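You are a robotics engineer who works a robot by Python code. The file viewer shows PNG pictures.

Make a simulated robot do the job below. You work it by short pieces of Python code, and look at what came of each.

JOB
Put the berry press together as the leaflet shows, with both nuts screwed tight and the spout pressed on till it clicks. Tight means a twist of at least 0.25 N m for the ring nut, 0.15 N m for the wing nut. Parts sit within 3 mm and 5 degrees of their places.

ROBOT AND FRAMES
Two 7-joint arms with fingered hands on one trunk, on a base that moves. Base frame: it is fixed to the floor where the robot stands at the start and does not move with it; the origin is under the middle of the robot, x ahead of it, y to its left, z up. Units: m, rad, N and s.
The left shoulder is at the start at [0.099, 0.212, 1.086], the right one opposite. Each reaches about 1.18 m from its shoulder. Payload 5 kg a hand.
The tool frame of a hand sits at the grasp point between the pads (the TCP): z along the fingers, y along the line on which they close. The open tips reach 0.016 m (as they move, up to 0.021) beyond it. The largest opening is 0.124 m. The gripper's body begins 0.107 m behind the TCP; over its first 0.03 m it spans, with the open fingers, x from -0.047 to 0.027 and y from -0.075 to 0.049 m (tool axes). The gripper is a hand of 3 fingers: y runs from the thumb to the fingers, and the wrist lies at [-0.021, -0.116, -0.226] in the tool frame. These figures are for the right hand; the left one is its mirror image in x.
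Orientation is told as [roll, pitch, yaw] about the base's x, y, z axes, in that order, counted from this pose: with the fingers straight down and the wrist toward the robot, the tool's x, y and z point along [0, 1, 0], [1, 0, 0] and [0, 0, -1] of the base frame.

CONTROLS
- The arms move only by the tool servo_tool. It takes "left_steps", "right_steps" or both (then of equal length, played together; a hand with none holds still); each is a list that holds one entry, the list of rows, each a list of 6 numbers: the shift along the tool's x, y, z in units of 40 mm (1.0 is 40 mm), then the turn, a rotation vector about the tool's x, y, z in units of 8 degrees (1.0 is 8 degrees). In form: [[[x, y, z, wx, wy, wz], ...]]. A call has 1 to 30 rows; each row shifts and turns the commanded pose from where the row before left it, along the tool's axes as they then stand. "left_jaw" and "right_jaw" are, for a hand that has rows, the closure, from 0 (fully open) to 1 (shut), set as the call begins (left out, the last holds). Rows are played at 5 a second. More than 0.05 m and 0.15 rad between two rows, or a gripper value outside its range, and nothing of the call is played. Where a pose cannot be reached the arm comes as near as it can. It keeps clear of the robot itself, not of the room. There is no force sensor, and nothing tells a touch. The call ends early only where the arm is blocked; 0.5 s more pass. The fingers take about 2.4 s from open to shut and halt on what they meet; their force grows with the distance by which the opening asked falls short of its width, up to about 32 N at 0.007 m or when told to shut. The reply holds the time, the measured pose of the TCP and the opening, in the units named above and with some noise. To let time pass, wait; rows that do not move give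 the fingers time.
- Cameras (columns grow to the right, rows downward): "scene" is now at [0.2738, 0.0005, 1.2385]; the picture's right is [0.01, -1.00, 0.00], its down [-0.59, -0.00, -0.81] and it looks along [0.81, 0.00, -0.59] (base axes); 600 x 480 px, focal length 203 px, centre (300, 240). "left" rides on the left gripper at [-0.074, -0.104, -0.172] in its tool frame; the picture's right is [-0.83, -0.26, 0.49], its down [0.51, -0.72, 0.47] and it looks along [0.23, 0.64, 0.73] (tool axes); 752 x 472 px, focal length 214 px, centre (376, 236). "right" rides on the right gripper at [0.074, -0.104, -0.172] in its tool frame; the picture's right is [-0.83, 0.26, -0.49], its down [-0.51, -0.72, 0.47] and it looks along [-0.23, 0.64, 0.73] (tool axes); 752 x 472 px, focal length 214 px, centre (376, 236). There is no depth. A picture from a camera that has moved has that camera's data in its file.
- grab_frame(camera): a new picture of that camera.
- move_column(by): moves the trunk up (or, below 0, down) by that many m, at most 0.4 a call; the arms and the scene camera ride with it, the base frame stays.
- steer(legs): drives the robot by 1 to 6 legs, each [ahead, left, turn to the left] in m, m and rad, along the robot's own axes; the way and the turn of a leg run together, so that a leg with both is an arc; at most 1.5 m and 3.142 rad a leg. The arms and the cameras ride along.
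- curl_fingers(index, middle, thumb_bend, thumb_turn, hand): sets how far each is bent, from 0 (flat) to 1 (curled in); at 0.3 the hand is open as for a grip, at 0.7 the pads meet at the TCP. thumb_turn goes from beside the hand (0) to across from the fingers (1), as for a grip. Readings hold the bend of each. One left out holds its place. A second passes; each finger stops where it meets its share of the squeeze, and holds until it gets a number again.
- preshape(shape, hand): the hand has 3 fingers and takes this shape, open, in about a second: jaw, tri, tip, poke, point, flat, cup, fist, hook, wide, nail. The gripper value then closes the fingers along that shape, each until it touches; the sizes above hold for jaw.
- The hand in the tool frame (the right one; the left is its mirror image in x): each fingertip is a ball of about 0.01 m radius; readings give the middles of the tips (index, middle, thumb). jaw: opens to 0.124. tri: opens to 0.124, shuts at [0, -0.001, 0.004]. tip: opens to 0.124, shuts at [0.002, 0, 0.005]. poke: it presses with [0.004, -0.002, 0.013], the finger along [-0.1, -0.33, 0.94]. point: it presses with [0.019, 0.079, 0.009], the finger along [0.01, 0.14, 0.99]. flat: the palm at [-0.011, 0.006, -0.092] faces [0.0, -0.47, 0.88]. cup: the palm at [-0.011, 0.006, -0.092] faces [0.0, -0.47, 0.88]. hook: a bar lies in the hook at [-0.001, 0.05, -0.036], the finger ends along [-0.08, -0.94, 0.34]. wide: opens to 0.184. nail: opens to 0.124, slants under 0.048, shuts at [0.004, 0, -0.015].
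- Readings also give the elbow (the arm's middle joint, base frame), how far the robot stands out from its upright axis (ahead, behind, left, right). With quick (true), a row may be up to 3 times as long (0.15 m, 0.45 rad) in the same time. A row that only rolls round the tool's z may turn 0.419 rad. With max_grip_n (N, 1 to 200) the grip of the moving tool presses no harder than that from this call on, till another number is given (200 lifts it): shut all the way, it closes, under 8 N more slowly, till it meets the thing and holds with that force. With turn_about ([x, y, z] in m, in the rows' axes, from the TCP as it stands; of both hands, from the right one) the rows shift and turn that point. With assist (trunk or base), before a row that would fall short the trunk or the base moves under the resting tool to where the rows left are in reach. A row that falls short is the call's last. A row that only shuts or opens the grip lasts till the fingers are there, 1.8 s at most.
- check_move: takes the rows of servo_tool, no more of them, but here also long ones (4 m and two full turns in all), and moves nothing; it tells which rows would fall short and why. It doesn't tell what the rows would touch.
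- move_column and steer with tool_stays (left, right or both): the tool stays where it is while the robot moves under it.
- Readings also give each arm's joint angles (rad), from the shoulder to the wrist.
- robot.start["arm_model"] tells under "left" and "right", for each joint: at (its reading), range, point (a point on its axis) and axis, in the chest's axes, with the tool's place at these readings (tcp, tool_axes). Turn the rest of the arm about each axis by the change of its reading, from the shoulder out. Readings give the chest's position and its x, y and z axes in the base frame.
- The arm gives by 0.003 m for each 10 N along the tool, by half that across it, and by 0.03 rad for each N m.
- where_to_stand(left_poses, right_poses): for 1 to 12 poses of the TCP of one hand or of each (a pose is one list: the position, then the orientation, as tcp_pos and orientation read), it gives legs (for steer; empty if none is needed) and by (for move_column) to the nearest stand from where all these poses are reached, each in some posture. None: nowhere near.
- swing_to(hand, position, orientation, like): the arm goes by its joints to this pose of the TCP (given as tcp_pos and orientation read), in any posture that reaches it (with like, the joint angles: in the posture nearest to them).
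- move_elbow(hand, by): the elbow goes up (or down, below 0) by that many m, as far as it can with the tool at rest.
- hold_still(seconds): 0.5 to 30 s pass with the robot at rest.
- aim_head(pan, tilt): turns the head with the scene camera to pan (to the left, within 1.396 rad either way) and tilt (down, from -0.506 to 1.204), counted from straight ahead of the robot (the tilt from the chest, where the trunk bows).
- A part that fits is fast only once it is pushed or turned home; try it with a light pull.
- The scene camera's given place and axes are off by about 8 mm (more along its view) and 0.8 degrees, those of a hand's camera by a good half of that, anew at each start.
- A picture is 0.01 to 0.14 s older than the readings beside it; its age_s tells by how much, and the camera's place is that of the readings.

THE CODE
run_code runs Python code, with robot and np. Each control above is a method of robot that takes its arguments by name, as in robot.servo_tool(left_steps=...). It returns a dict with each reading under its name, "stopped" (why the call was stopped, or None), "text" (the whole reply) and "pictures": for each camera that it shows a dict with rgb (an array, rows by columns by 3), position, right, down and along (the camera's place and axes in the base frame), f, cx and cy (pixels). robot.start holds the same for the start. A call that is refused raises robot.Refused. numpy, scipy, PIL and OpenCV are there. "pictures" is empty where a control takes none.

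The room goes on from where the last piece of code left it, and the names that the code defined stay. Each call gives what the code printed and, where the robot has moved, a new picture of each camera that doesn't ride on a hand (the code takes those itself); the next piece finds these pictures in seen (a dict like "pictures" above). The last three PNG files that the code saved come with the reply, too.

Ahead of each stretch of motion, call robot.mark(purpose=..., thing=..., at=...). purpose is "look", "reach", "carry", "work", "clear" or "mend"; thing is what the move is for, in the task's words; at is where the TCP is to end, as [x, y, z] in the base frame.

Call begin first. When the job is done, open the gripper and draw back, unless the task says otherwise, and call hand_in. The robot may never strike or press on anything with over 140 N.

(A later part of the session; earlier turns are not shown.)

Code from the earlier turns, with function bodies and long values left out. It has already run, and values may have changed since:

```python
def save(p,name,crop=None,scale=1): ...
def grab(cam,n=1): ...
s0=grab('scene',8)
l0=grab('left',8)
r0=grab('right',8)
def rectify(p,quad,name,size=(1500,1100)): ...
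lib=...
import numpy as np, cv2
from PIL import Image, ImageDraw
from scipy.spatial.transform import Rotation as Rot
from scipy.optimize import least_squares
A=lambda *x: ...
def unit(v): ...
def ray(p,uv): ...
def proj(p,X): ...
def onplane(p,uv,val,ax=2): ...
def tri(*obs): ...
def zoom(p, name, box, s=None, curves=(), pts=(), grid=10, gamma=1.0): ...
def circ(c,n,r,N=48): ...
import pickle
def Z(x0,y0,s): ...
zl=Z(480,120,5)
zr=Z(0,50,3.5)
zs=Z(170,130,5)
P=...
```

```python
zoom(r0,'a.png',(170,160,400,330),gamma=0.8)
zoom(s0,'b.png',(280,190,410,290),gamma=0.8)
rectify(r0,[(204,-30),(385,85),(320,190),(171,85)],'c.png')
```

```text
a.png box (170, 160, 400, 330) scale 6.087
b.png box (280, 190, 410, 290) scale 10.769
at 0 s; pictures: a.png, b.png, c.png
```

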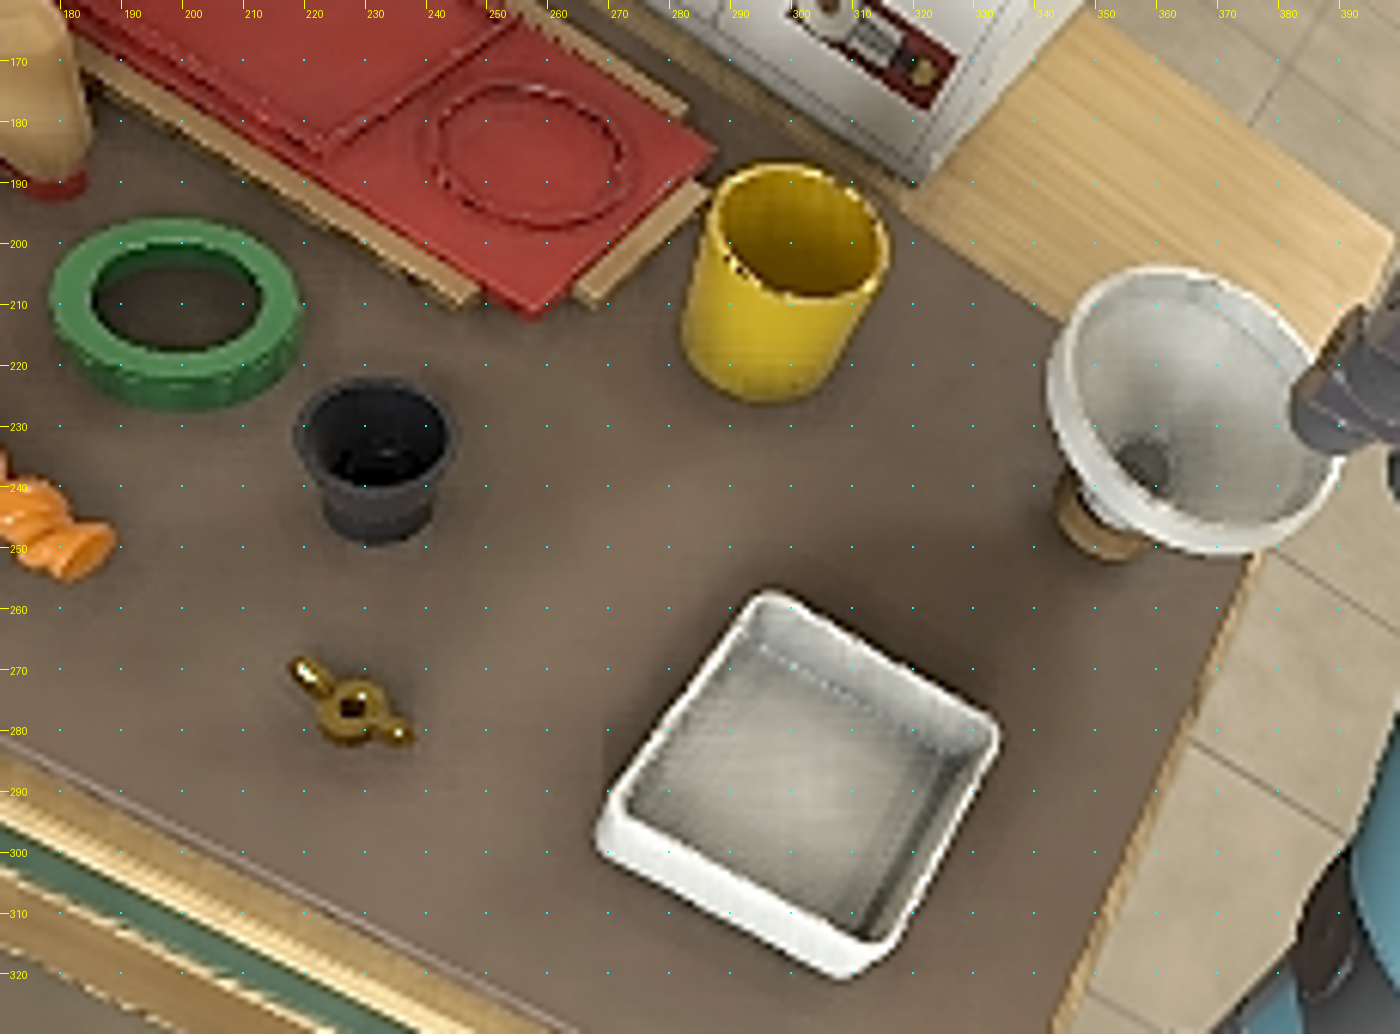

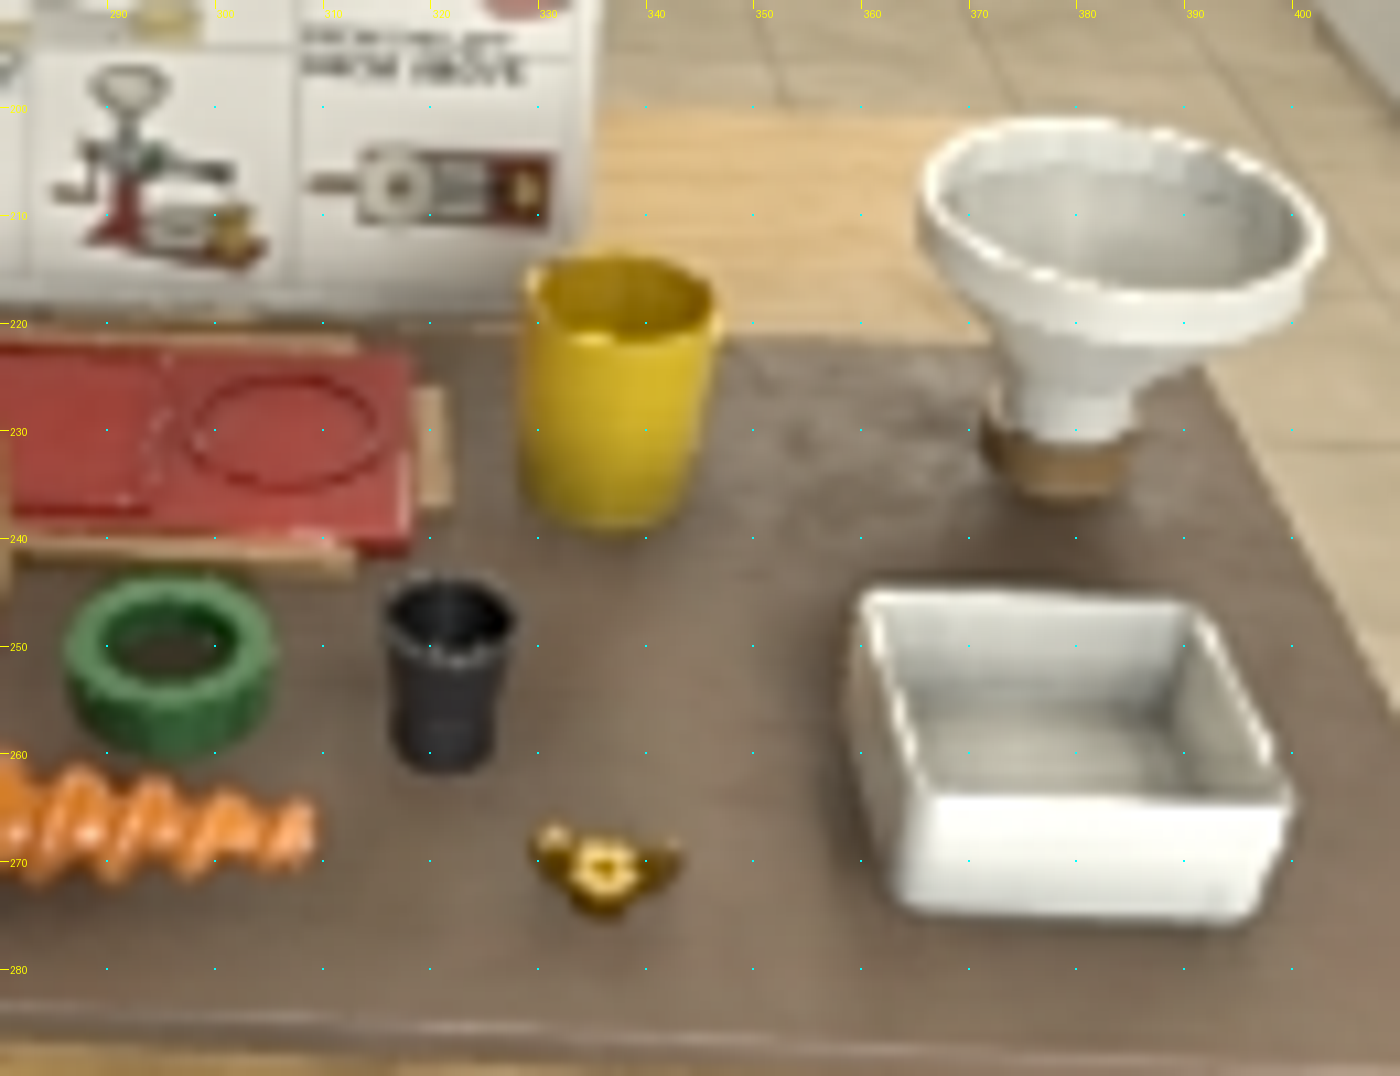

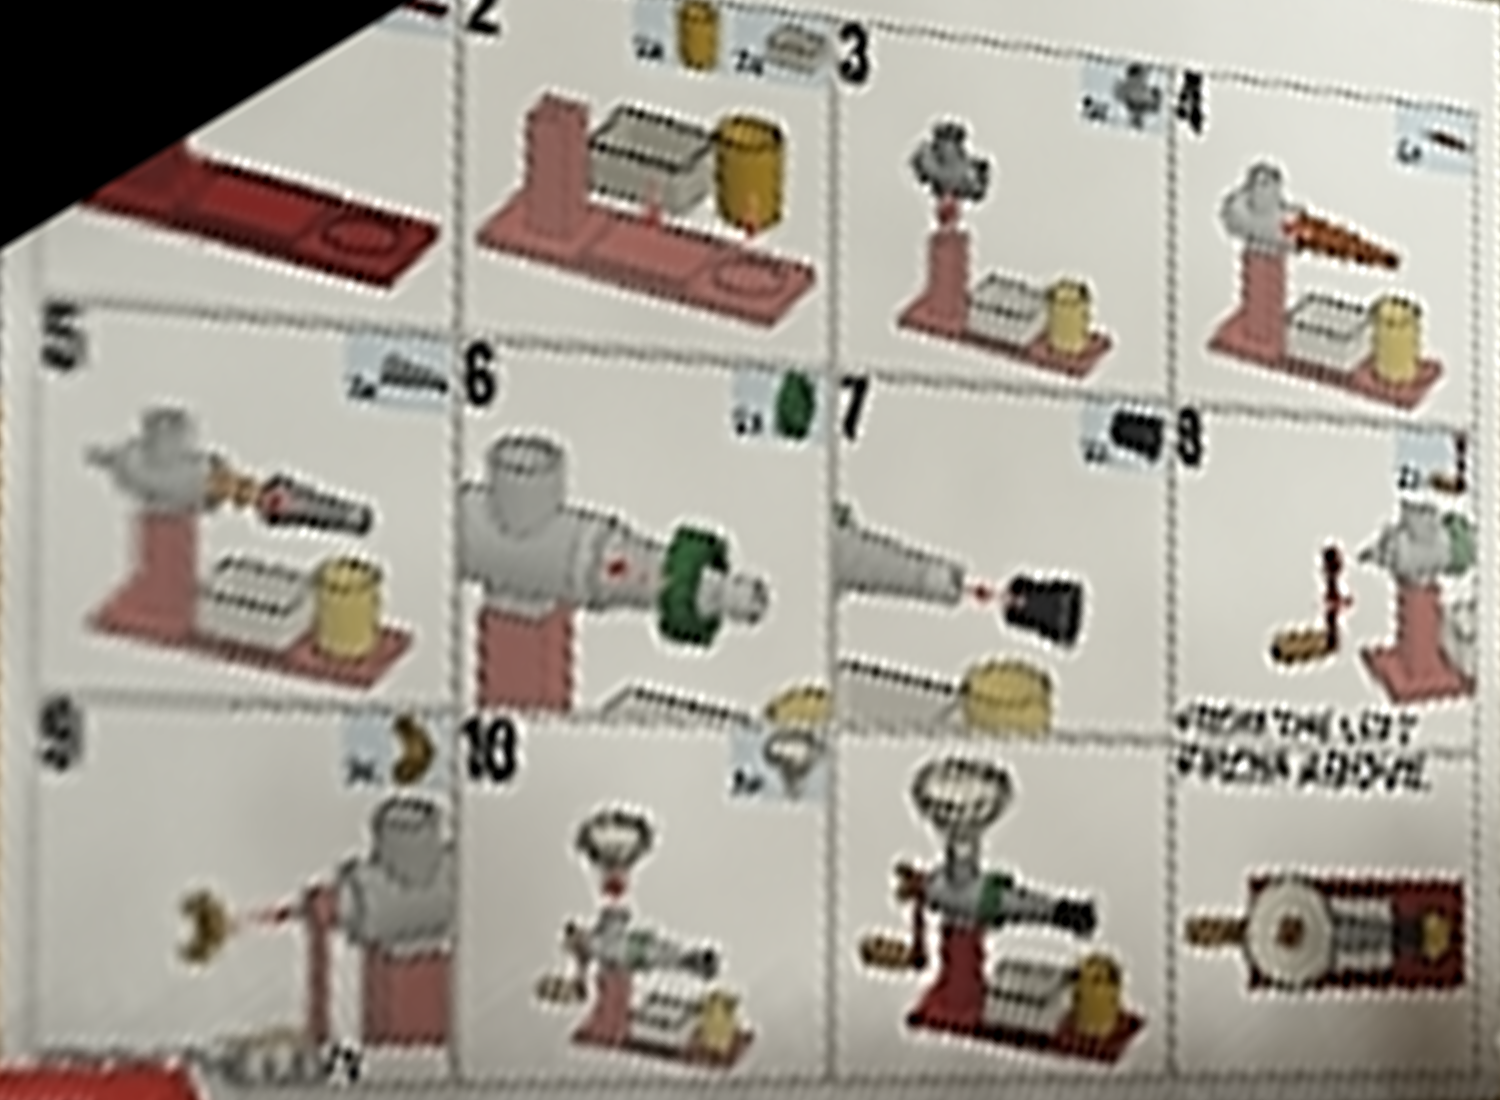

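```python
lib2=r'''
R0=np.array([[0,1,0],[1,0,0],[0,0,-1]],float).T
def ori2R(o): return Rot.from_euler('xyz',o).as_matrix()@R0
def R2ori(R): return Rot.from_matrix(R@R0.T).as_euler('xyz')
def rv(v): return Rot.from_rotvec(np.asarray(v,float)).as_matrix()
def lg(R): return Rot.from_matrix(R).as_rotvec()
D=np.pi/180
def Rx(a): return rv([a*D,0,0])
def Ry(a): return rv([0,a*D,0])
def Rz(a): return rv([0,0,a*D])
def frame(z,y):
    z=unit(z); y=unit(np.asarray(y,float)-z*(z@np.asarray(y,float))); return np.stack([np.cross(y,z),y,z],1)
AM=robot.start['arm_model']
def fk(h,q,chest,full=False):
    m=AM[h]; R=np.eye(3); t=np.zeros(3); pts=[];axs=[]
    for i in range(7):
        p=R@A(m['point'][i])+t; a=R@unit(m['axis'][i]); pts.append(p); axs.append(a)
        Q=rv(a*(q[i]-m['at'][i])); R=Q@R; t=Q@(t-p)+p
    cp,cR=chest
    T=cR@(R@A(m['tcp'])+t)+cp; RT=cR@R@A(m['tool_axes']).T
    if full: return T,RT,np.array(pts)@cR.T+cp,np.array(axs)@cR.T
    return T,RT
def ik(h,p,R,chest,q0,it=60,null=0.0):
    q=np.array(q0,float); rg=A(AM[h]['range']); mid=rg.mean(1); hw=(rg[:,1]-rg[:,0])/2
    for k in range(it):
        T,RT,P,Ax=fk(h,q,chest,True)
        e=np.r_[p-T,0.3*lg(R@RT.T)]
        J=np.r_[np.cross(Ax,T-P).T,0.3*Ax.T]
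        Jp=J.T@np.linalg.inv(J@J.T+1e-4*np.eye(6))
        dq=Jp@e
        if null: dq+=(np.eye(7)-Jp@J)@(-null*((q-mid)/hw)**5/hw)
        n=np.abs(dq).max()
        q=np.clip(q+dq*min(1,0.3/max(n,1e-9)),rg[:,0]+0.02,rg[:,1]-0.02)
        if n<1e-4: break
    T,RT=fk(h,q,chest)
    return q,np.linalg.norm(p-T),np.linalg.norm(lg(R@RT.T))
def chest_of(r): return A(r['chest position']),A(r['chest axes']).T
'''
open('lib2.py','w').write(lib2); exec(lib2)
st=robot.start
for h in('left','right'):
    print(fk(h,st[h+'_joint angles'],chest_of(st)), st[h+'_tcp_pos'])
for i in range(3):
    p=robot.grab_frame(camera='left')['pictures']['left']; print(repr(p['position'].tolist()),p['along'].tolist(),p['f'])
TL=tri((l0,(382.5,100)),(s0,(231.5,140)));TR=tri((r0,(385,85)),(s0,(338,141)));BL=tri((l0,(445,218)),(r0,(171,85)),(s0,(232,217)));BR=tri((l0,(645,113)),(r0,(320,190)))
print(TL,TR,BL,BR,sep='\n')
def planeview(p,O,U,V,W,H,res):
    uu,vv=np.meshgrid((np.arange(W)+.5)*res,(np.arange(H)+.5)*res)
    X=O+uu[...,None]*U+vv[...,None]*V
    uv=proj(p,X); z=(X-p['position'])@p['along']
    mx=(uv[...,0]-.5).astype(np.float32); my=(uv[...,1]-.5).astype(np.float32); mx[z<0.02]=-100
    return cv2.remap(np.asarray(p['rgb'],np.float32),mx,my,cv2.INTER_CUBIC)
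ims=[planeview(p,A(1.05,0.4,0.845),A(0,-1,0),A(-1,0,0),1200,720,0.00066) for p in (l0,r0,s0)]
for im,n in zip(ims,'abc'): Image.fromarray(np.clip(im,0,255).astype(np.uint8)).save(n+'.png')
```

```text
(array([0.7673, 0.3915, 1.1119]), array([[ 0.0002,  1.    , -0.0015],
       [ 1.    , -0.0002, -0.0008],
       [-0.0008, -0.0015, -1.    ]])) [0.7673, 0.391, 1.1138]
(array([ 0.6389, -0.2683,  1.111 ]), array([[ 0.0003,  1.    , -0.0002],
       [ 1.    , -0.0003, -0.0006],
       [-0.0005, -0.0002, -1.    ]])) [0.6388, -0.269, 1.1117]
[0.6639, 0.3178, 1.2835] [0.6407, 0.2325, -0.7317] 214.3
[0.6639, 0.3178, 1.2835] [0.6407, 0.2325, -0.7317] 214.3
[0.6639, 0.3178, 1.2835] [0.6407, 0.2325, -0.7317] 214.3
(array([1.1307, 0.269 , 1.0918]), array([ 0.0099,  0.0921,  0.1007, -0.1773]))
(array([ 1.1546, -0.1465,  1.0813]), array([ 0.0318, -0.4506,  0.4402,  0.7181]))
(array([0.9944, 0.277 , 0.8329]), array([-0.7237, -0.9129, -1.0688,  1.1446,  0.8936, -0.6739]))
(array([ 0.9663, -0.1401,  0.834 ]), array([ 0.0552,  0.1393,  0.1428, -0.1586]))
at 0 s; pictures: a.png, b.png, c.png
```

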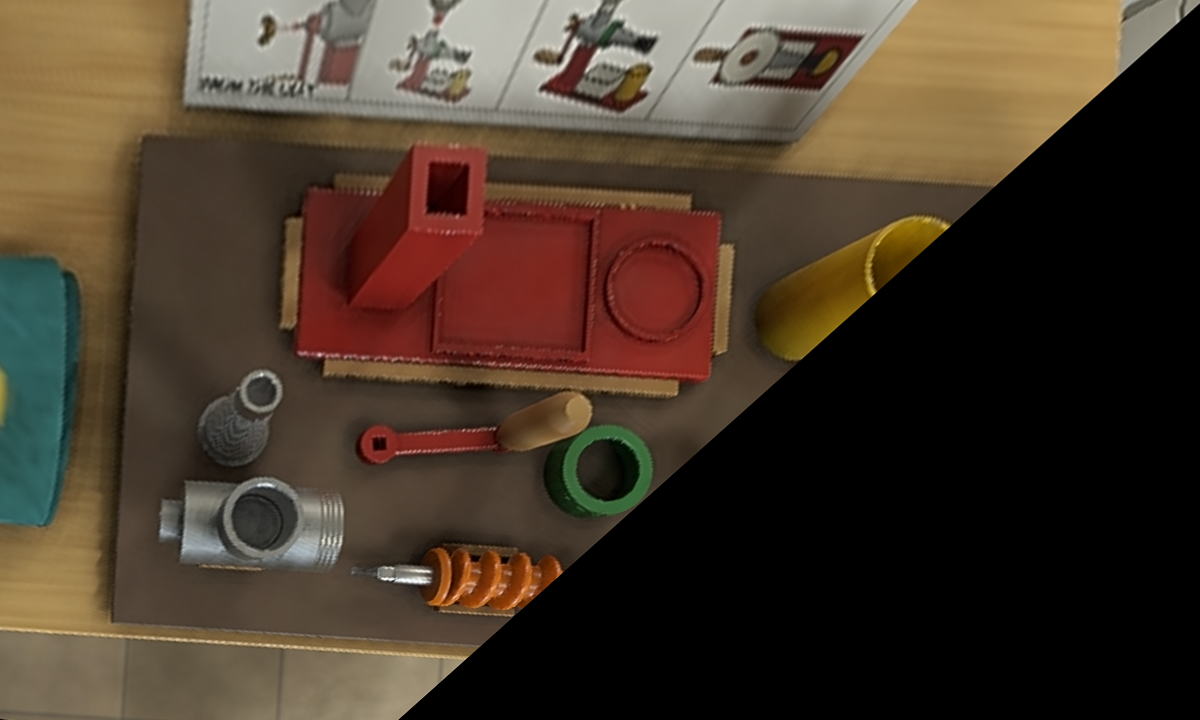

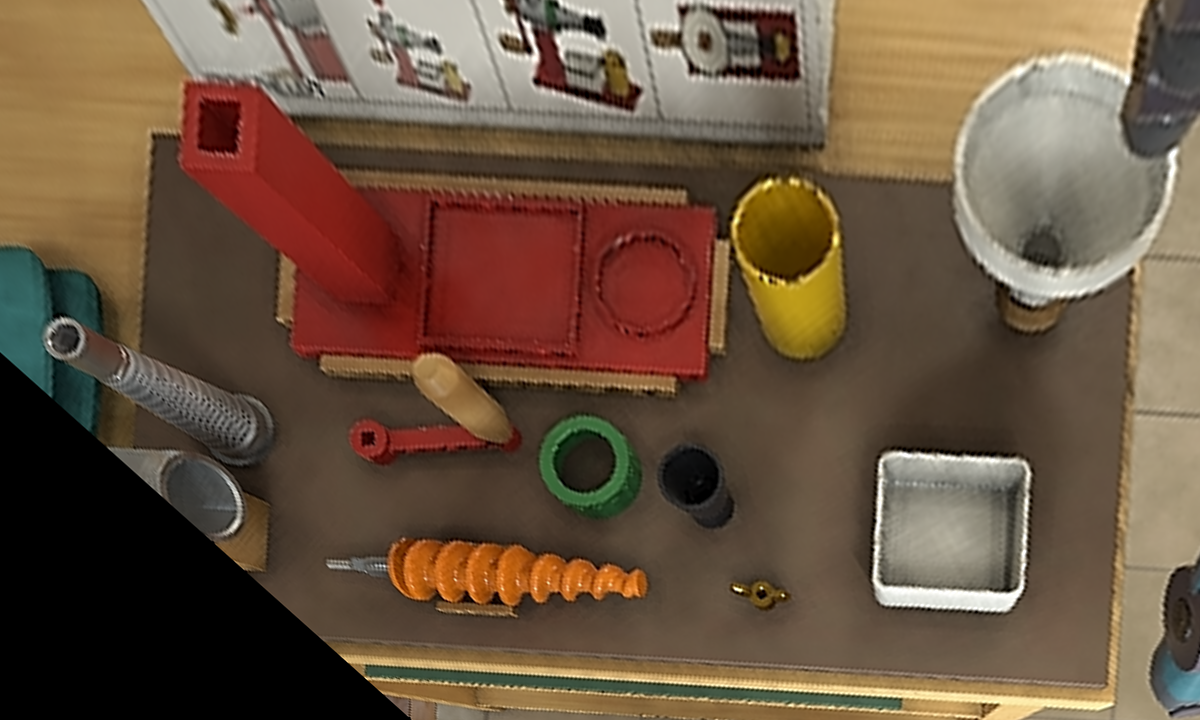

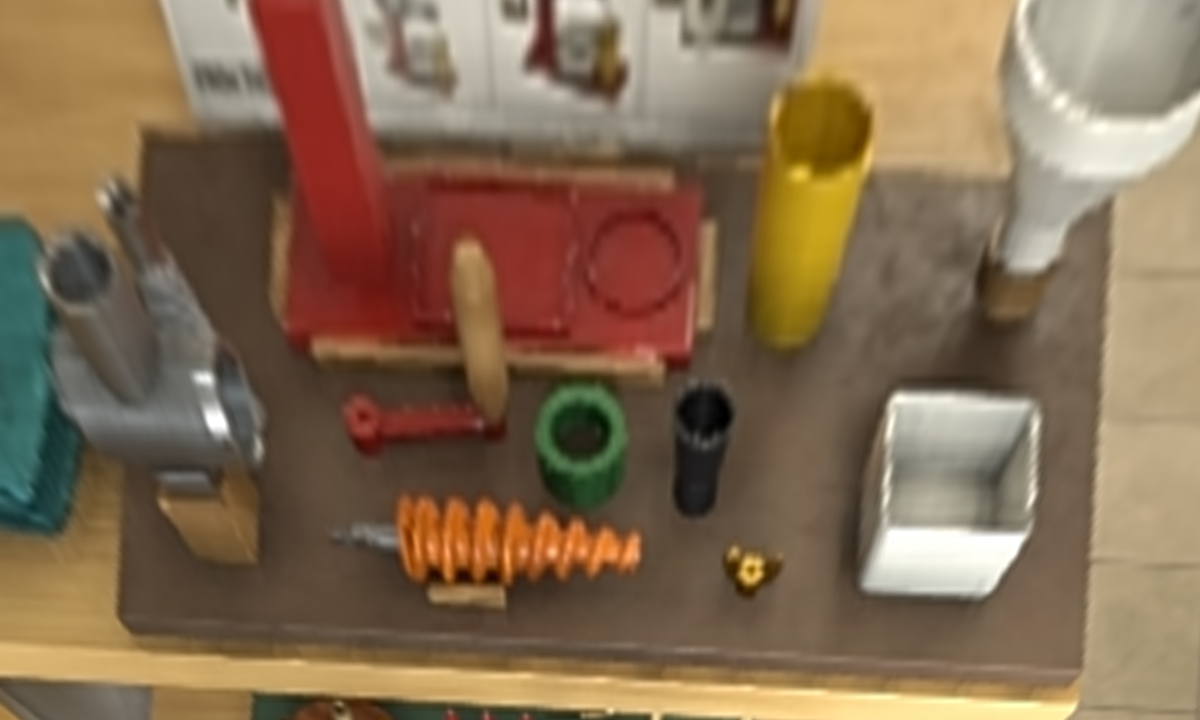

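```python
ch=chest_of(st)
RP=Rz(-3.85)
def test(h,seq,q=None,chest=ch):
    q=A(st[h+'_joint angles']) if q is None else q
    p0,Rp=fk(h,q,chest)
    for name,p,R in seq:
        p=A(p)
        for t in np.linspace(0,1,12)[1:]:
            q,e1,e2=ik(h,p0+(p-p0)*t,rv(lg(R@Rp.T)*t)@Rp,chest,q,it=25,null=0.05)
        p0,Rp=p,R
        P=fk(h,q,chest,True)[2]
        print(name.ljust(10),np.round(q,2),'err %.3f %.3f'%(e1,e2),'elbow',np.round(P[3],2),'wrist',np.round(P[5],2))
    return q
Dn=RP@R0
HR=lambda roll: RP@Rx(90)@R0@Rz(roll)
HL=lambda roll: RP@Rx(-90)@R0@Rz(roll)
test('right',[('tray',(.69,-.22,.865),Dn),('trayP',(.858,.07,.875),Dn),('cup',(.85,-.125,.885),Dn),('auger',(.667,.05,.865),Dn),('augP',(.858,.09,.98),Dn),
('screen',(.767,.245,.92),Dn),('scrP',(.855,.03,.98),HR(0)),('ring',(.737,.009,.852),Dn),('r-20',(.86,.115,.98),HR(-20)),('r45',(.86,.115,.98),HR(45)),('r90',(.86,.115,.98),HR(90)),('r135',(.86,.115,.98),HR(135)),('hop',(.86,-.27,.92),Dn)])
test('left',[('body',(.696,.25,.92),Dn),('bodyP',(.862,.16,.99),Dn),('crank',(.757,.14,.85),Dn),('crankP',(.866,.22,.98),HL(0)),('wing',(.66,-.1,.85),Dn),
('w+20',(.866,.24,.98),HL(20)),('w-45',(.866,.24,.98),HL(-45)),('w-90',(.866,.24,.98),HL(-90)),('w-135',(.866,.24,.98),HL(-135))])
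print(robot.where_to_stand(right_poses=[[.86,.115,.98,*R2ori(HR(a))] for a in(-20,45,90,135)]+[[.767,.245,.92,0,0,0],[.86,-.27,.92,0,0,0]],left_poses=[[.866,.24,.98,*R2ori(HL(a))] for a in(20,-45,-90,-135)]+[[.66,-.1,.85,0,0,0]]))
```

```text
tray       [ 2.02  1.08 -1.35  2.22 -2.2   1.43 -1.93] err 0.000 0.000 elbow [ 0.35 -0.62  1.05] wrist [ 0.57 -0.23  1.09]
trayP      [ 2.25  0.36 -1.61  1.59 -2.15  1.39 -1.78] err 0.000 0.000 elbow [ 0.56 -0.35  1.11] wrist [0.74 0.06 1.1 ]
cup        [ 2.26  0.73 -1.6   1.77 -2.12  1.3  -1.95] err 0.000 0.000 elbow [ 0.48 -0.5   1.11] wrist [ 0.73 -0.14  1.11]
auger      [ 2.31  0.49 -1.68  2.12 -2.15  1.56 -1.42] err 0.000 0.000 elbow [ 0.54 -0.4   1.13] wrist [0.55 0.04 1.09]
augP       [ 2.42  0.31 -1.61  1.53 -1.99  1.43 -1.82] err 0.000 0.000 elbow [ 0.55 -0.32  1.18] wrist [0.74 0.08 1.21]
screen     [ 2.4   0.06 -1.67  1.54 -2.02  1.48 -1.55] err 0.000 0.000 elbow [ 0.57 -0.2   1.18] wrist [0.65 0.23 1.15]
scrP       [ 1.64  0.74 -1.08  1.77 -2.2   0.17 -1.33] err 0.000 0.000 elbow [ 0.43 -0.51  0.9 ] wrist [ 0.72 -0.19  0.96]
ring       [ 2.2   0.56 -1.58  1.99 -2.23  1.52 -1.62] err 0.000 0.000 elbow [ 0.52 -0.44  1.08] wrist [ 0.62 -0.    1.08]
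r-20       [ 1.53  0.52 -0.97  1.66 -2.32  0.03 -1.67] err 0.000 0.000 elbow [ 0.45 -0.42  0.83] wrist [ 0.74 -0.1   0.92]
r45        [ 1.58  0.44 -0.76  1.71 -1.99  0.95 -1.03] err 0.000 0.000 elbow [ 0.47 -0.39  0.85] wrist [ 0.75 -0.1   1.05]
r90        [ 1.82  0.44 -0.93  1.47 -1.44  1.22 -0.66] err 0.000 0.000 elbow [ 0.52 -0.39  0.94] wrist [ 0.82 -0.11  1.1 ]
r135       [ 1.96  0.36 -1.1   1.12 -0.86  1.46 -0.37] err 0.000 0.000 elbow [ 0.55 -0.35  0.99] wrist [ 0.91 -0.11  1.08]
hop        [ 2.31  0.93 -1.59  1.73 -2.01  1.22 -2.2 ] err 0.000 0.000 elbow [ 0.41 -0.57  1.12] wrist [ 0.74 -0.28  1.15]
body       [ 1.83  1.09 -0.99  2.18  1.05 -1.48  0.91] err 0.000 0.000 elbow [0.34 0.62 1.02] wrist [0.58 0.28 1.15]
bodyP      [ 2.15  0.74 -1.22  1.7   1.08 -1.46  0.83] err 0.000 0.000 elbow [0.47 0.51 1.08] wrist [0.75 0.19 1.22]
crank      [ 2.    0.87 -1.34  2.03  0.91 -1.38  1.1 ] err 0.000 0.000 elbow [0.43 0.55 1.03] wrist [0.64 0.17 1.08]
crankP     [ 1.36  0.83 -0.52  1.51  2.25 -0.73  0.42] err 0.000 0.000 elbow [0.35 0.55 0.86] wrist [0.77 0.45 0.96]
wing       [ 2.07  0.41 -1.46  2.08  0.84 -1.67  1.52] err 0.000 0.000 elbow [0.55 0.37 1.03] wrist [ 0.55 -0.07  1.08]
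w+20       [ 1.29  0.71 -0.35  1.41  2.39 -0.84 -0.06] err 0.000 0.000 elbow [0.35 0.51 0.81] wrist [0.78 0.47 0.92]
w-45       [ 1.54  0.86 -0.59  1.46  1.92 -1.15  1.36] err 0.000 0.000 elbow [0.37 0.56 0.91] wrist [0.78 0.47 1.05]
w-90       [ 1.84  0.8  -0.86  1.19  2.06 -1.62  1.91] err 0.000 0.000 elbow [0.44 0.53 0.98] wrist [0.86 0.47 1.1 ]
w-135      [ 2.11  0.63 -1.34  0.73  2.5  -1.99  2.32] err 0.008 0.031 elbow [0.51 0.46 1.06] wrist [0.95 0.46 1.08]
solution.py:74: UserWarning: Gimbal lock detected. Setting third angle to zero since it is not possible to uniquely determine all angles.
{'stopped': None, 'text': 'legs: [[0.15, 0.0, 0.0]]\nby: 0.0', 'legs': [[0.15, 0.0, 0.0]], 'by': 0.0, 'pictures': {}}
at 0 s; pictures: scene
```

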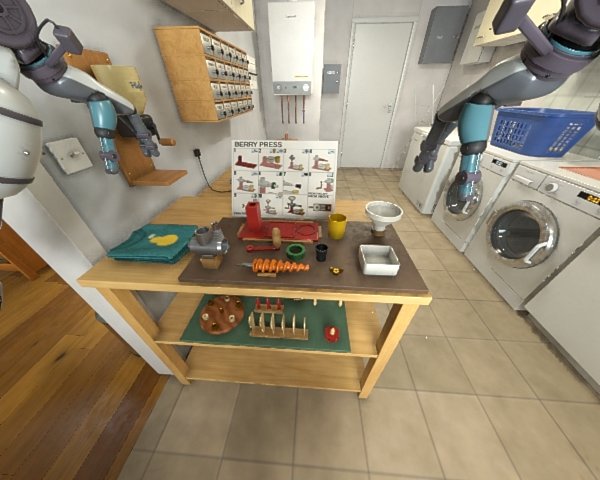

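```python
zoom(s0,'a.png',(40,20,240,220)); zoom(l0,'b.png',(20,40,400,360),grid=20)
O=BL[0]; U=unit(BR[0]-BL[0]); V=unit((TL[0]-BL[0])+(TR[0]-BR[0])); V=unit(V-U*(U@V))
O=BL[0]+V*0.3
print(O,U,V)
ims=[planeview(p,O,U,-V,600,430,0.0007) for p in (l0,r0,s0)]
Image.fromarray(np.clip(np.vstack(ims),0,255).astype(np.uint8)).save('c.png')
```

```text
a.png box (40, 20, 240, 220) scale 6.0
b.png box (20, 40, 400, 360) scale 3.684
[1.1561 0.2668 1.0854] [-0.0672 -0.9977  0.0027] [ 0.539  -0.034   0.8416]
at 0 s; pictures: a.png, b.png, c.png
```

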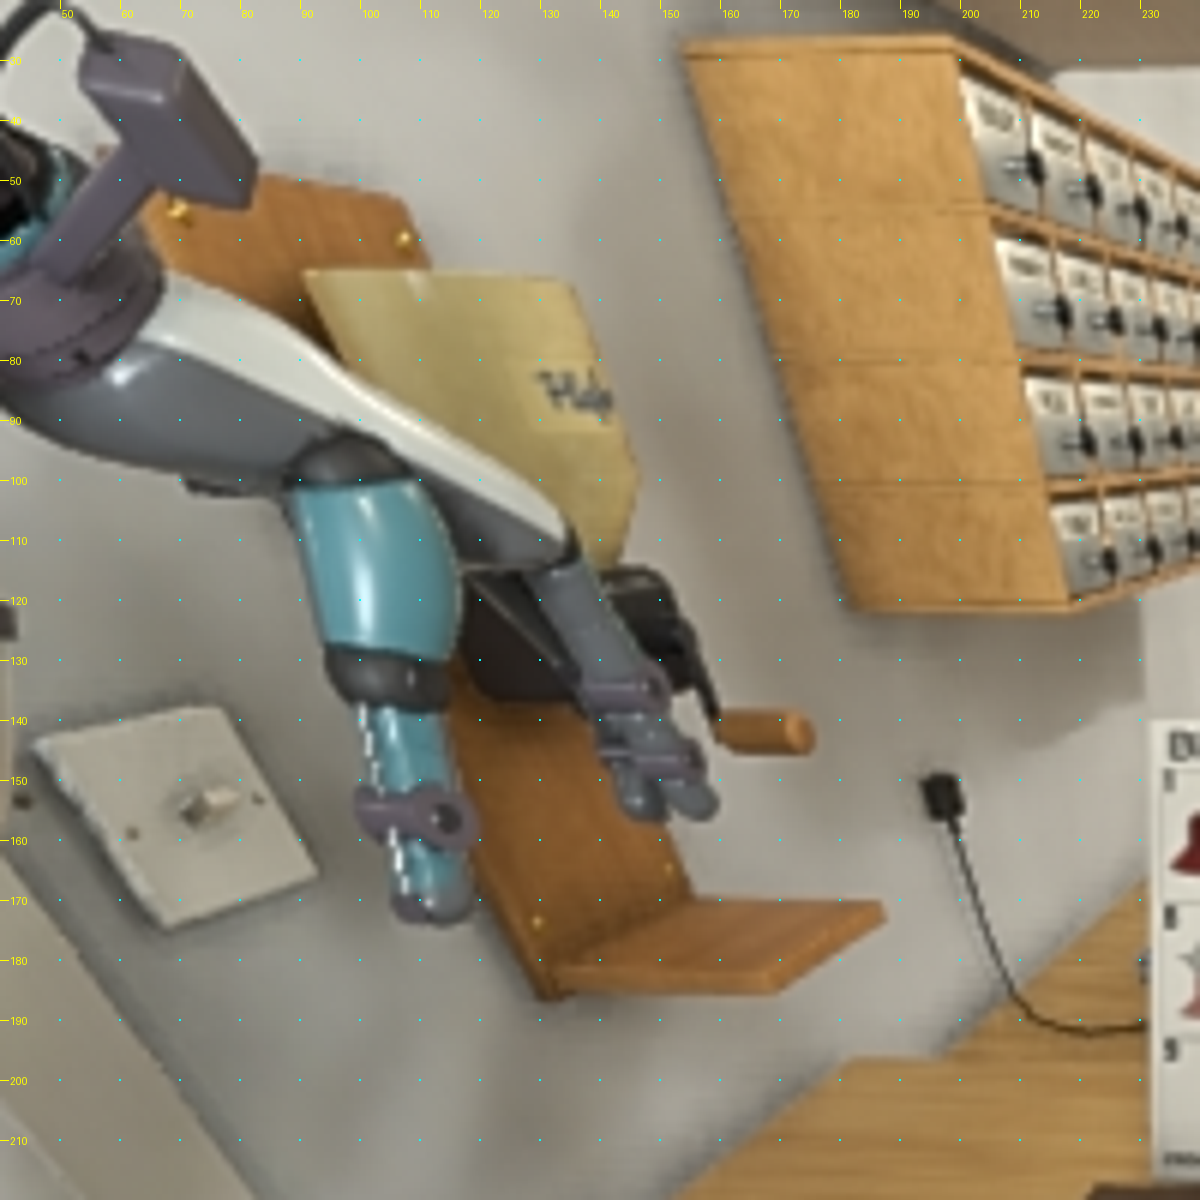

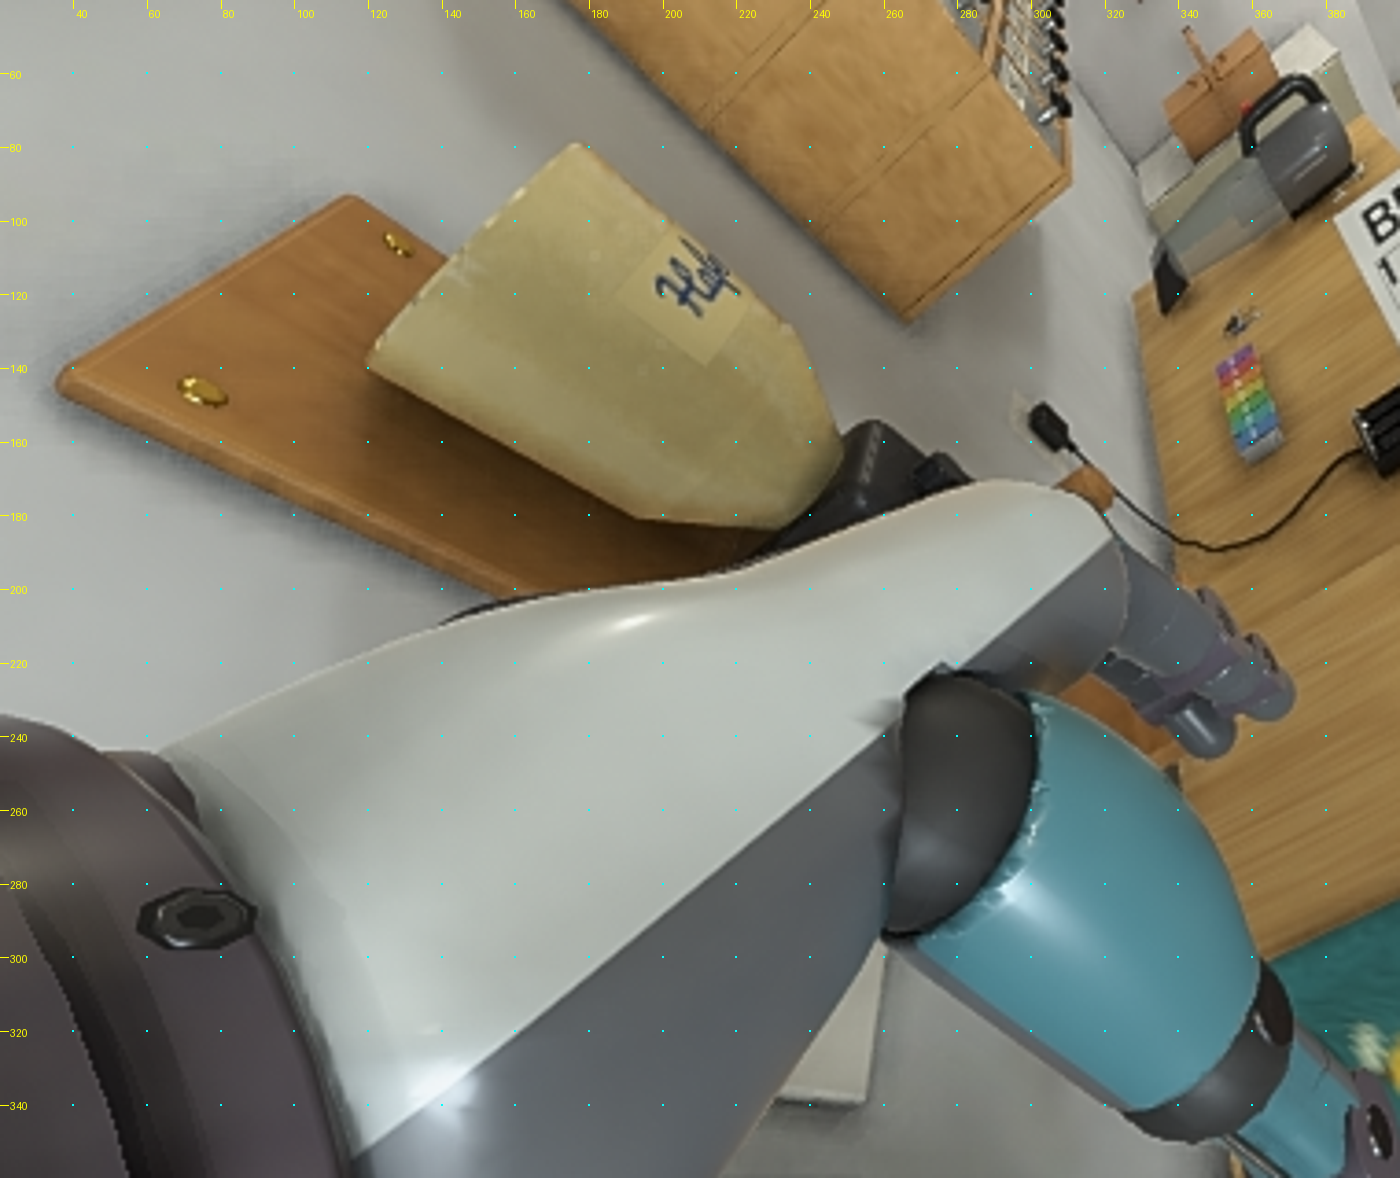

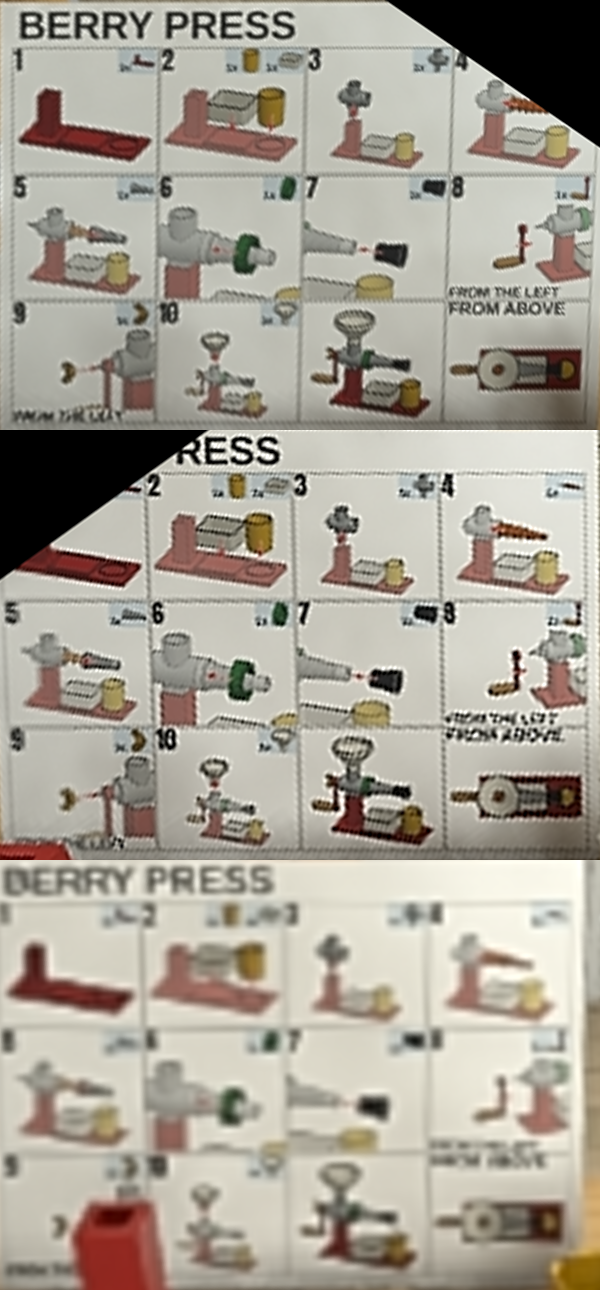

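```python
print('handle',tri((s0,(174,142)),(l0,(319,173))))
print('screw1',tri((s0,(69.5,55)),(l0,(75,146))),'screw2',tri((s0,(107,59.5)),(l0,(128,106))))
print('drawer',tri((s0,(218,122)),(l0,(310.5,89))),tri((s0,(182,122)),(l0,(266.5,127.5))))
print('plug',tri((s0,(197,153)),(l0,(305,156))))
lib3=r'''
from scipy.sparse import lil_matrix
CAL={c:np.zeros(6) for c in('scene','left','right')}
VIEWS={}
def camR(p): 
    M=np.stack([p['right'],p['down'],p['along']],1); u,s,vt=np.linalg.svd(M); return u@vt
def setpose(p,c,e=np.zeros(6)):
    R=p['R0']; p['position']=p['p0']+R@c[:3]+e[:3]; R=rv(e[3:])@R@rv(c[3:])
    p['right'],p['down'],p['along']=R[:,0],R[:,1],R[:,2]; return p
def reg(name,cam,p):
    p['cam']=cam;p['p0']=A(p['position']);p['R0']=camR(p);p['e']=np.zeros(6);p['name']=name
    p['rgb']=np.asarray(p['rgb'],np.float32)
    VIEWS[name]=p; return setpose(p,CAL[cam])
def shot(name,cam,n=4): return reg(name,cam,grab(cam,n))
LF={'O':O.copy(),'U':U.copy(),'V':-V.copy()}
RES=0.0007
def gray(im): return im@np.float32([.3,.5,.2])
def leafimg(p,pad=20):
    im=planeview(p,LF['O']-pad*RES*(LF['U']+LF['V']),LF['U'],LF['V'],600+2*pad,430+2*pad,RES)
    return im
def prep(im,s):
    g=np.log(np.clip(gray(im),8,None)+20); return (cv2.GaussianBlur(g,(0,0),s)-cv2.GaussianBlur(g,(0,0),14)).astype(np.float32)
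def match(Tm,I,x,y,h,sr,pad=20):
    x+=pad;y+=pad
    if x-h-sr<0 or y-h-sr<0: return None
    t=Tm[y-h:y+h,x-h:x+h]; w=I[y-h-sr:y+h+sr,x-h-sr:x+h+sr]
    if w.shape!=(2*h+2*sr,)*2: return None
    c=cv2.matchTemplate(w,t,cv2.TM_CCOEFF_NORMED); _,m,_,(i,j)=cv2.minMaxLoc(c)
    if not(0<i<2*sr and 0<j<2*sr): return None
    s=c[j-1:j+2,i-1:i+2].astype(float); g=A(s[1,2]-s[1,0],s[2,1]-s[0,1])/2
    H=np.array([[s[1,2]+s[1,0]-2*s[1,1],(s[2,2]+s[0,0]-s[0,2]-s[2,0])/4],[0,s[2,1]+s[0,1]-2*s[1,1]]]);H[1,0]=H[0,1]
    try: d=-np.linalg.solve(H,g)
    except: return None
    if np.abs(d).max()>1.2: return None
    return A(i-sr,j-sr)+d,m
LPTS=[(x,y) for x in range(30,590,45) for y in range(25,420,42)]
OBS={}   # view name -> {pt id: uv}
def leafobs(p,sr=14,thr=0.9):
    im=leafimg(p); dist=np.linalg.norm(LF['O']+.21*LF['U']+.15*LF['V']-p['position'])
    px=dist/p['f']/RES*(1.3 if p['cam']=='scene' else 0.7)
    s=3.0; I=prep(im,max(np.sqrt(max(s*s-(px*.55)**2,0.3)),.6)); out={}
    blank=cv2.dilate((im.sum(2)<=0.5).astype(np.uint8),np.ones((25,25)))
    for k,(x,y) in enumerate(LPTS):
        if not TOK[k]: continue
        if blank[y+20-24:y+20+24,x+20-24:x+20+24].any(): continue
        r=match(TM,I,x,y,24,sr) if min(x,y)+20-24-sr>=0 else None
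        if r is None or r[1]<thr: continue
        X=LF['O']+RES*((x+r[0][0])*LF['U']+(y+r[0][1])*LF['V']); out[k]=proj(p,X)
    OBS[p['name']]=out; return len(out)
def settemplate(im):
    global TM,TOK
    TM=prep(im,2.7); gx,gy=np.gradient(TM); TOK=[]
    blank=cv2.dilate((im.sum(2)<=0.5).astype(np.uint8),np.ones((25,25)))
    for x,y in LPTS:
        a=gx[y-4:y+44,x-4:x+44].ravel();b=gy[y-4:y+44,x-4:x+44].ravel()
        TOK.append(np.linalg.eigvalsh(np.cov(a,b))[0]>6e-5 and not blank[y-4:y+44,x-4:x+44].any())
LXY=A(LPTS)*RES
MAN={}  # point name -> {view: uv}
PT={}
def BA(verbose=True,sv=(0.0004,0.0008)):
    cams=['scene','left','right']; vs=[n for n in VIEWS if OBS.get(n) or any(n in m for m in MAN.values())]
    ks=sorted({k for n in vs for k in OBS.get(n,{})}); ms=[m for m in MAN if len(MAN[m])>1]
    for m in ms: PT[m]=tri(*[(VIEWS[v],uv) for v,uv in MAN[m].items()])[0]
    Nn=np.cross(LF['U'],LF['V']); ki={k:i for i,k in enumerate(ks)}
    x0=np.r_[np.concatenate([CAL[c] for c in cams]),np.concatenate([VIEWS[n]['e'] for n in vs]),np.zeros(3),LXY[ks].ravel(),np.concatenate([PT[m] for m in ms]) if ms else []]
    o1=18;o2=o1+6*len(vs);o3=o2+3;o4=o3+2*len(ks)
    sig={'scene':A(.006,.006,.009,.009,.009,.009),'left':A(.003,.003,.005,.005,.005,.005),'right':A(.003,.003,.005,.005,.005,.005)}
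    def f(x,ret=False):
        res=[];info={}
        xy=x[o3:o4].reshape(-1,2); a=x[o2:o3]
        X=LF['O']+np.outer(xy[:,0],LF['U'])+np.outer(xy[:,1],LF['V'])+np.outer(a[0]+a[1]*xy[:,0]+a[2]*xy[:,1],Nn)
        M=x[o4:].reshape(-1,3)
        for i,n in enumerate(vs):
            p=VIEWS[n];c=cams.index(p['cam']);e=x[o1+6*i:o1+6*i+6];setpose(p,x[6*c:6*c+6],e)
            o=OBS.get(n,{});r1=r2=np.zeros(0)
            if o: r1=(proj(p,X[[ki[k] for k in o]])-A(list(o.values()))).ravel()
            mm=[j for j,m in enumerate(ms) if n in MAN[m]]
            if mm: r2=(proj(p,M[mm])-A([MAN[ms[j]][n] for j in mm])).ravel()
            info[n]=(r1,r2,[ms[j] for j in mm])
            rob=lambda r:r/(1+r*r/4)**.25
            res+=[rob(r1/0.15),rob(r2/0.4),e/np.repeat(sv,3)]
        for j,c in enumerate(cams): res.append(x[6*j:6*j+6]/sig[c])
        if ret: return info,X,M
        return np.concatenate(res)
    x=x0.copy()
    for it in range(8):
        r=f(x);J=np.stack([(f(x+1e-6*np.eye(1,len(x),j)[0])-r)/1e-6 for j in range(len(x))],1)
        H=J.T@J+1e-3*np.eye(len(x));dx=-np.linalg.solve(H,J.T@r);x+=dx
        if np.abs(dx).max()<2e-5: break
    info,X,M=f(x,True);sd=np.sqrt(np.diag(np.linalg.inv(H)))
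    for j,c in enumerate(cams):
        CAL[c]=x[6*j:6*j+6].copy()
        if verbose: print(c,np.round(CAL[c]*1000,1),'+-',np.round(sd[6*j:6*j+6]*1000,1))
    for i,n in enumerate(vs): VIEWS[n]['e']=x[o1+6*i:o1+6*i+6].copy()
    for p in VIEWS.values(): setpose(p,CAL[p['cam']],p['e'])
    for j,m in enumerate(ms): PT[m]=M[j].copy()
    LXY[ks]=x[o3:o4].reshape(-1,2)
    # refit leaflet frame to template coordinates
    G=np.c_[np.ones(len(ks)),A(LPTS)[ks]*RES]; B=np.linalg.lstsq(G,X,rcond=None)[0]
    LF['O'],LF['U'],LF['V']=B
    LXY[ks]=np.linalg.lstsq(B[1:].T,(X-B[0]).T,rcond=None)[0].T
    if verbose:
        for n in vs:
            r1,r2,_=info[n]; print(n,len(r1)//2,'rms %.2f'%np.sqrt(np.mean(r1**2)) if len(r1) else '',len(r2)//2,'rms %.2f'%np.sqrt(np.mean(r2**2)) if len(r2) else '',np.round(VIEWS[n]['e']*1000,1))
    return info
'''
open('lib3.py','w').write(lib3); exec(lib3)
s0=reg('s0','scene',s0);l0=reg('l0','left',l0);r0=reg('r0','right',r0)
settemplate(leafimg(l0)); print(sum(TOK))
for p in(l0,r0,s0): print(leafobs(p,sr=19,thr=0.85))
for k in ['baseNL','baseNR','baseFR','matFL','crankhole','handletop','screentop','ringtop','cupringc','cuptop','spouttop','wing','bodytop']:
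    MAN[k]={p['name']:uv for p,uv in P[k]}
MAN['screw1']={'s0':(69.5,55),'l0':(75,146)};MAN['screw2']={'s0':(107,59.5),'l0':(128,106)}
MAN['drawer1']={'s0':(218,122),'l0':(310.5,89)}
info=BA()
for k,v in PT.items(): print(k,v)
```

```text
handle (array([1.0295, 0.4379, 1.1007]), array([-0.4221,  0.4448,  0.0574, -0.3173]))
screw1 (array([0.9437, 0.5711, 1.3169]), array([ 0.0945, -1.6737,  0.388 ,  0.3879])) screw2 (array([1.107 , 0.6022, 1.3231]), array([ 0.1079, -0.5797,  0.1274,  0.191 ]))
drawer (array([1.4018, 0.4024, 1.1263]), array([ 0.284 , -0.5808,  0.0608,  0.3185])) (array([1.4075, 0.5797, 1.1253]), array([ 0.3375, -0.5097,  0.0068,  0.3452]))
plug (array([1.4502, 0.5699, 0.9731]), array([ 0.301 , -0.3568, -0.0345,  0.2962]))
98
98
22
67
scene [  6.4   3.3 -12.7  -3.8  -0.4   2.3] +- [2.8 3.2 3.7 3.9 3.7 3.4]
left [ 0.4 -0.3  1.5  2.1 -3.1 -0.9] +- [2.8 2.3 3.6 3.6 3.6 3.2]
right [-1.2 -1.9  0.5 -3.1  1.1  0.4] +- [2.6 2.5 3.4 3.6 3.6 3.2]
s0 67 rms 0.47 15 rms 0.37 [-0. -0.  0.  0.  0. -0.]
l0 98 rms 0.03 13 rms 0.22 [ 0.  -0.  -0.   0.  -0.1  0. ]
r0 22 rms 0.24 12 rms 0.24 [ 0.   0.   0.  -0.   0.1 -0.1]
baseNL [0.8189 0.2047 0.8467]
baseNR [ 0.8018 -0.0628  0.849 ]
baseFR [ 0.9097 -0.0711  0.8482]
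matFL [0.9666 0.3029 0.8396]
crankhole [0.7585 0.1529 0.8508]
handletop [0.7645 0.0677 0.9145]
screentop [0.7688 0.2459 0.933 ]
ringtop [0.7393 0.009  0.8581]
cupringc [ 0.8573 -0.026   0.8526]
cuptop [ 0.8456 -0.1265  0.9078]
spouttop [ 0.7197 -0.0655  0.8827]
wing [ 0.6577 -0.1023  0.8522]
bodytop [0.6984 0.2497 0.9529]
screw1 [1.017  0.637  1.3261]
screw2 [1.064  0.5743 1.3205]
drawer1 [1.4171 0.4049 1.125 ]
at 0 s; pictures: none, as the robot has not moved
```

```python
del MAN['screw1'],MAN['screw2'],PT['screw1'],PT['screw2']
for it in range(2):
    for p in(l0,r0,s0): print(leafobs(p,sr=8,thr=0.85))
    info=BA()
ims=[leafimg(p) for p in (l0,r0,s0)]
Image.fromarray(np.clip(np.vstack([128+300*TM]+[128+300*prep(i,s) for i,s in zip(ims[1:],(2.5,.6))]),0,255).astype(np.uint8)).save('c.png')
print(np.round(info['s0'][0].reshape(-1,2),1).tolist())
```

```text
98
22
91
scene [  5.5   1.6 -15.3  -5.    4.    1.9] +- [2.7 3.2 3.5 3.9 3.6 3.3]
left [ 0.1 -1.3  0.8  0.7  0.4 -0.8] +- [2.8 2.3 3.6 3.6 3.5 3.2]
right [-2.  -0.5  2.5  1.5  0.6 -0.4] +- [2.6 2.4 3.4 3.5 3.5 3.1]
s0 91 rms 0.09 13 rms 0.29 [-0. -0.  0. -0.  0. -0.]
l0 98 rms 0.03 11 rms 0.13 [ 0. -0.  0. -0. -0.  0.]
r0 22 rms 0.05 12 rms 0.27 [ 0.  0. -0. -0. -0.  0.]
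98
21
93
scene [  5.6   1.7 -15.4  -5.1   3.9   2.2] +- [2.7 3.2 3.5 3.9 3.6 3.3]
left [ 0.1 -1.4  0.8  0.4  0.2 -0.6] +- [2.8 2.3 3.6 3.6 3.5 3.2]
right [-2.1 -0.5  2.4  1.5  1.  -0.6] +- [2.6 2.4 3.4 3.5 3.5 3.1]
s0 93 rms 0.09 13 rms 0.28 [-0. -0.  0. -0.  0. -0.]
l0 98 rms 0.03 11 rms 0.14 [ 0. -0.  0. -0. -0.  0.]
r0 21 rms 0.04 12 rms 0.27 [ 0.  0. -0. -0. -0.  0.]
[[-0.1, -0.0], [-0.0, -0.0], [-0.2, -0.1], [-0.4, 0.1], [0.1, -0.1], [-0.1, 0.0], [-0.1, 0.1], [-0.0, 0.0], [0.3, -0.0], [-0.0, -0.1], [0.2, -0.1], [-0.0, 0.0], [-0.0, 0.0], [-0.0, 0.1], [0.1, 0.0], [0.2, 0.0], [-0.0, 0.0], [0.1, 0.0], [0.1, 0.0], [0.0, 0.1], [-0.1, 0.1], [-0.0, -0.0], [-0.1, -0.0], [0.1, 0.1], [-0.0, 0.1], [-0.1, -0.1], [-0.2, 0.0], [0.0, -0.0], [-0.0, 0.0], [-0.0, -0.0], [-0.0, -0.2], [0.0, 0.0], [0.1, 0.1], [-0.1, -0.0], [-0.0, 0.0], [0.0, -0.0], [-0.0, 0.0], [-0.1, -0.0], [-0.0, 0.0], [0.0, 0.0], [0.1, -0.1], [-0.0, 0.2], [-0.0, -0.1], [-0.0, 0.0], [0.0, 0.0], [0.1, 0.0], [0.1, -0.0], [0.1, -0.1], [0.2, -0.1], [0.0, 0.0], [-0.0, -0.0], [-0.1, -0.1], [0.0, -0.0], [-0.1, 0.0], [-0.1, 0.0], [0.1, -0.2], [-0.0, 0.1], [-0.0, 0.1], [0.0, -0.0], [-0.0, -0.0], [0.0, 0.0], [0.0, -0.0], [-0.1, 0.1], [0.2, -0.1], [0.0, 0.0], [0.1, -0.1], [0.0, 0.2], [0.0, -0.1], [-0.1, -0.0], [-0.2, -0.0], [0.1, -0.0], [-0.1, 0.0], [0.2, 0.0], [0.1, -0.1], [-0.0, -0.0], [0.1, 0.0], [-0.1, 0.0], [-0.0, 0.1], [-0.0, -0.0], [0.1, 0.0], [-0.0, 0.0], [0.1, 0.0], [-0.1, 0.1], [-0.1, 0.0], [-0.1, -0.0], [-0.0, -0.1], [0.1, 0.1], [0.1, 0.1], [-0.1, -0.0], [-0.0, 0.0], [-0.2, -0.0], [0.1, -0.2], [0.2, 0.2]]
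at 0 s; pictures: c.png
```

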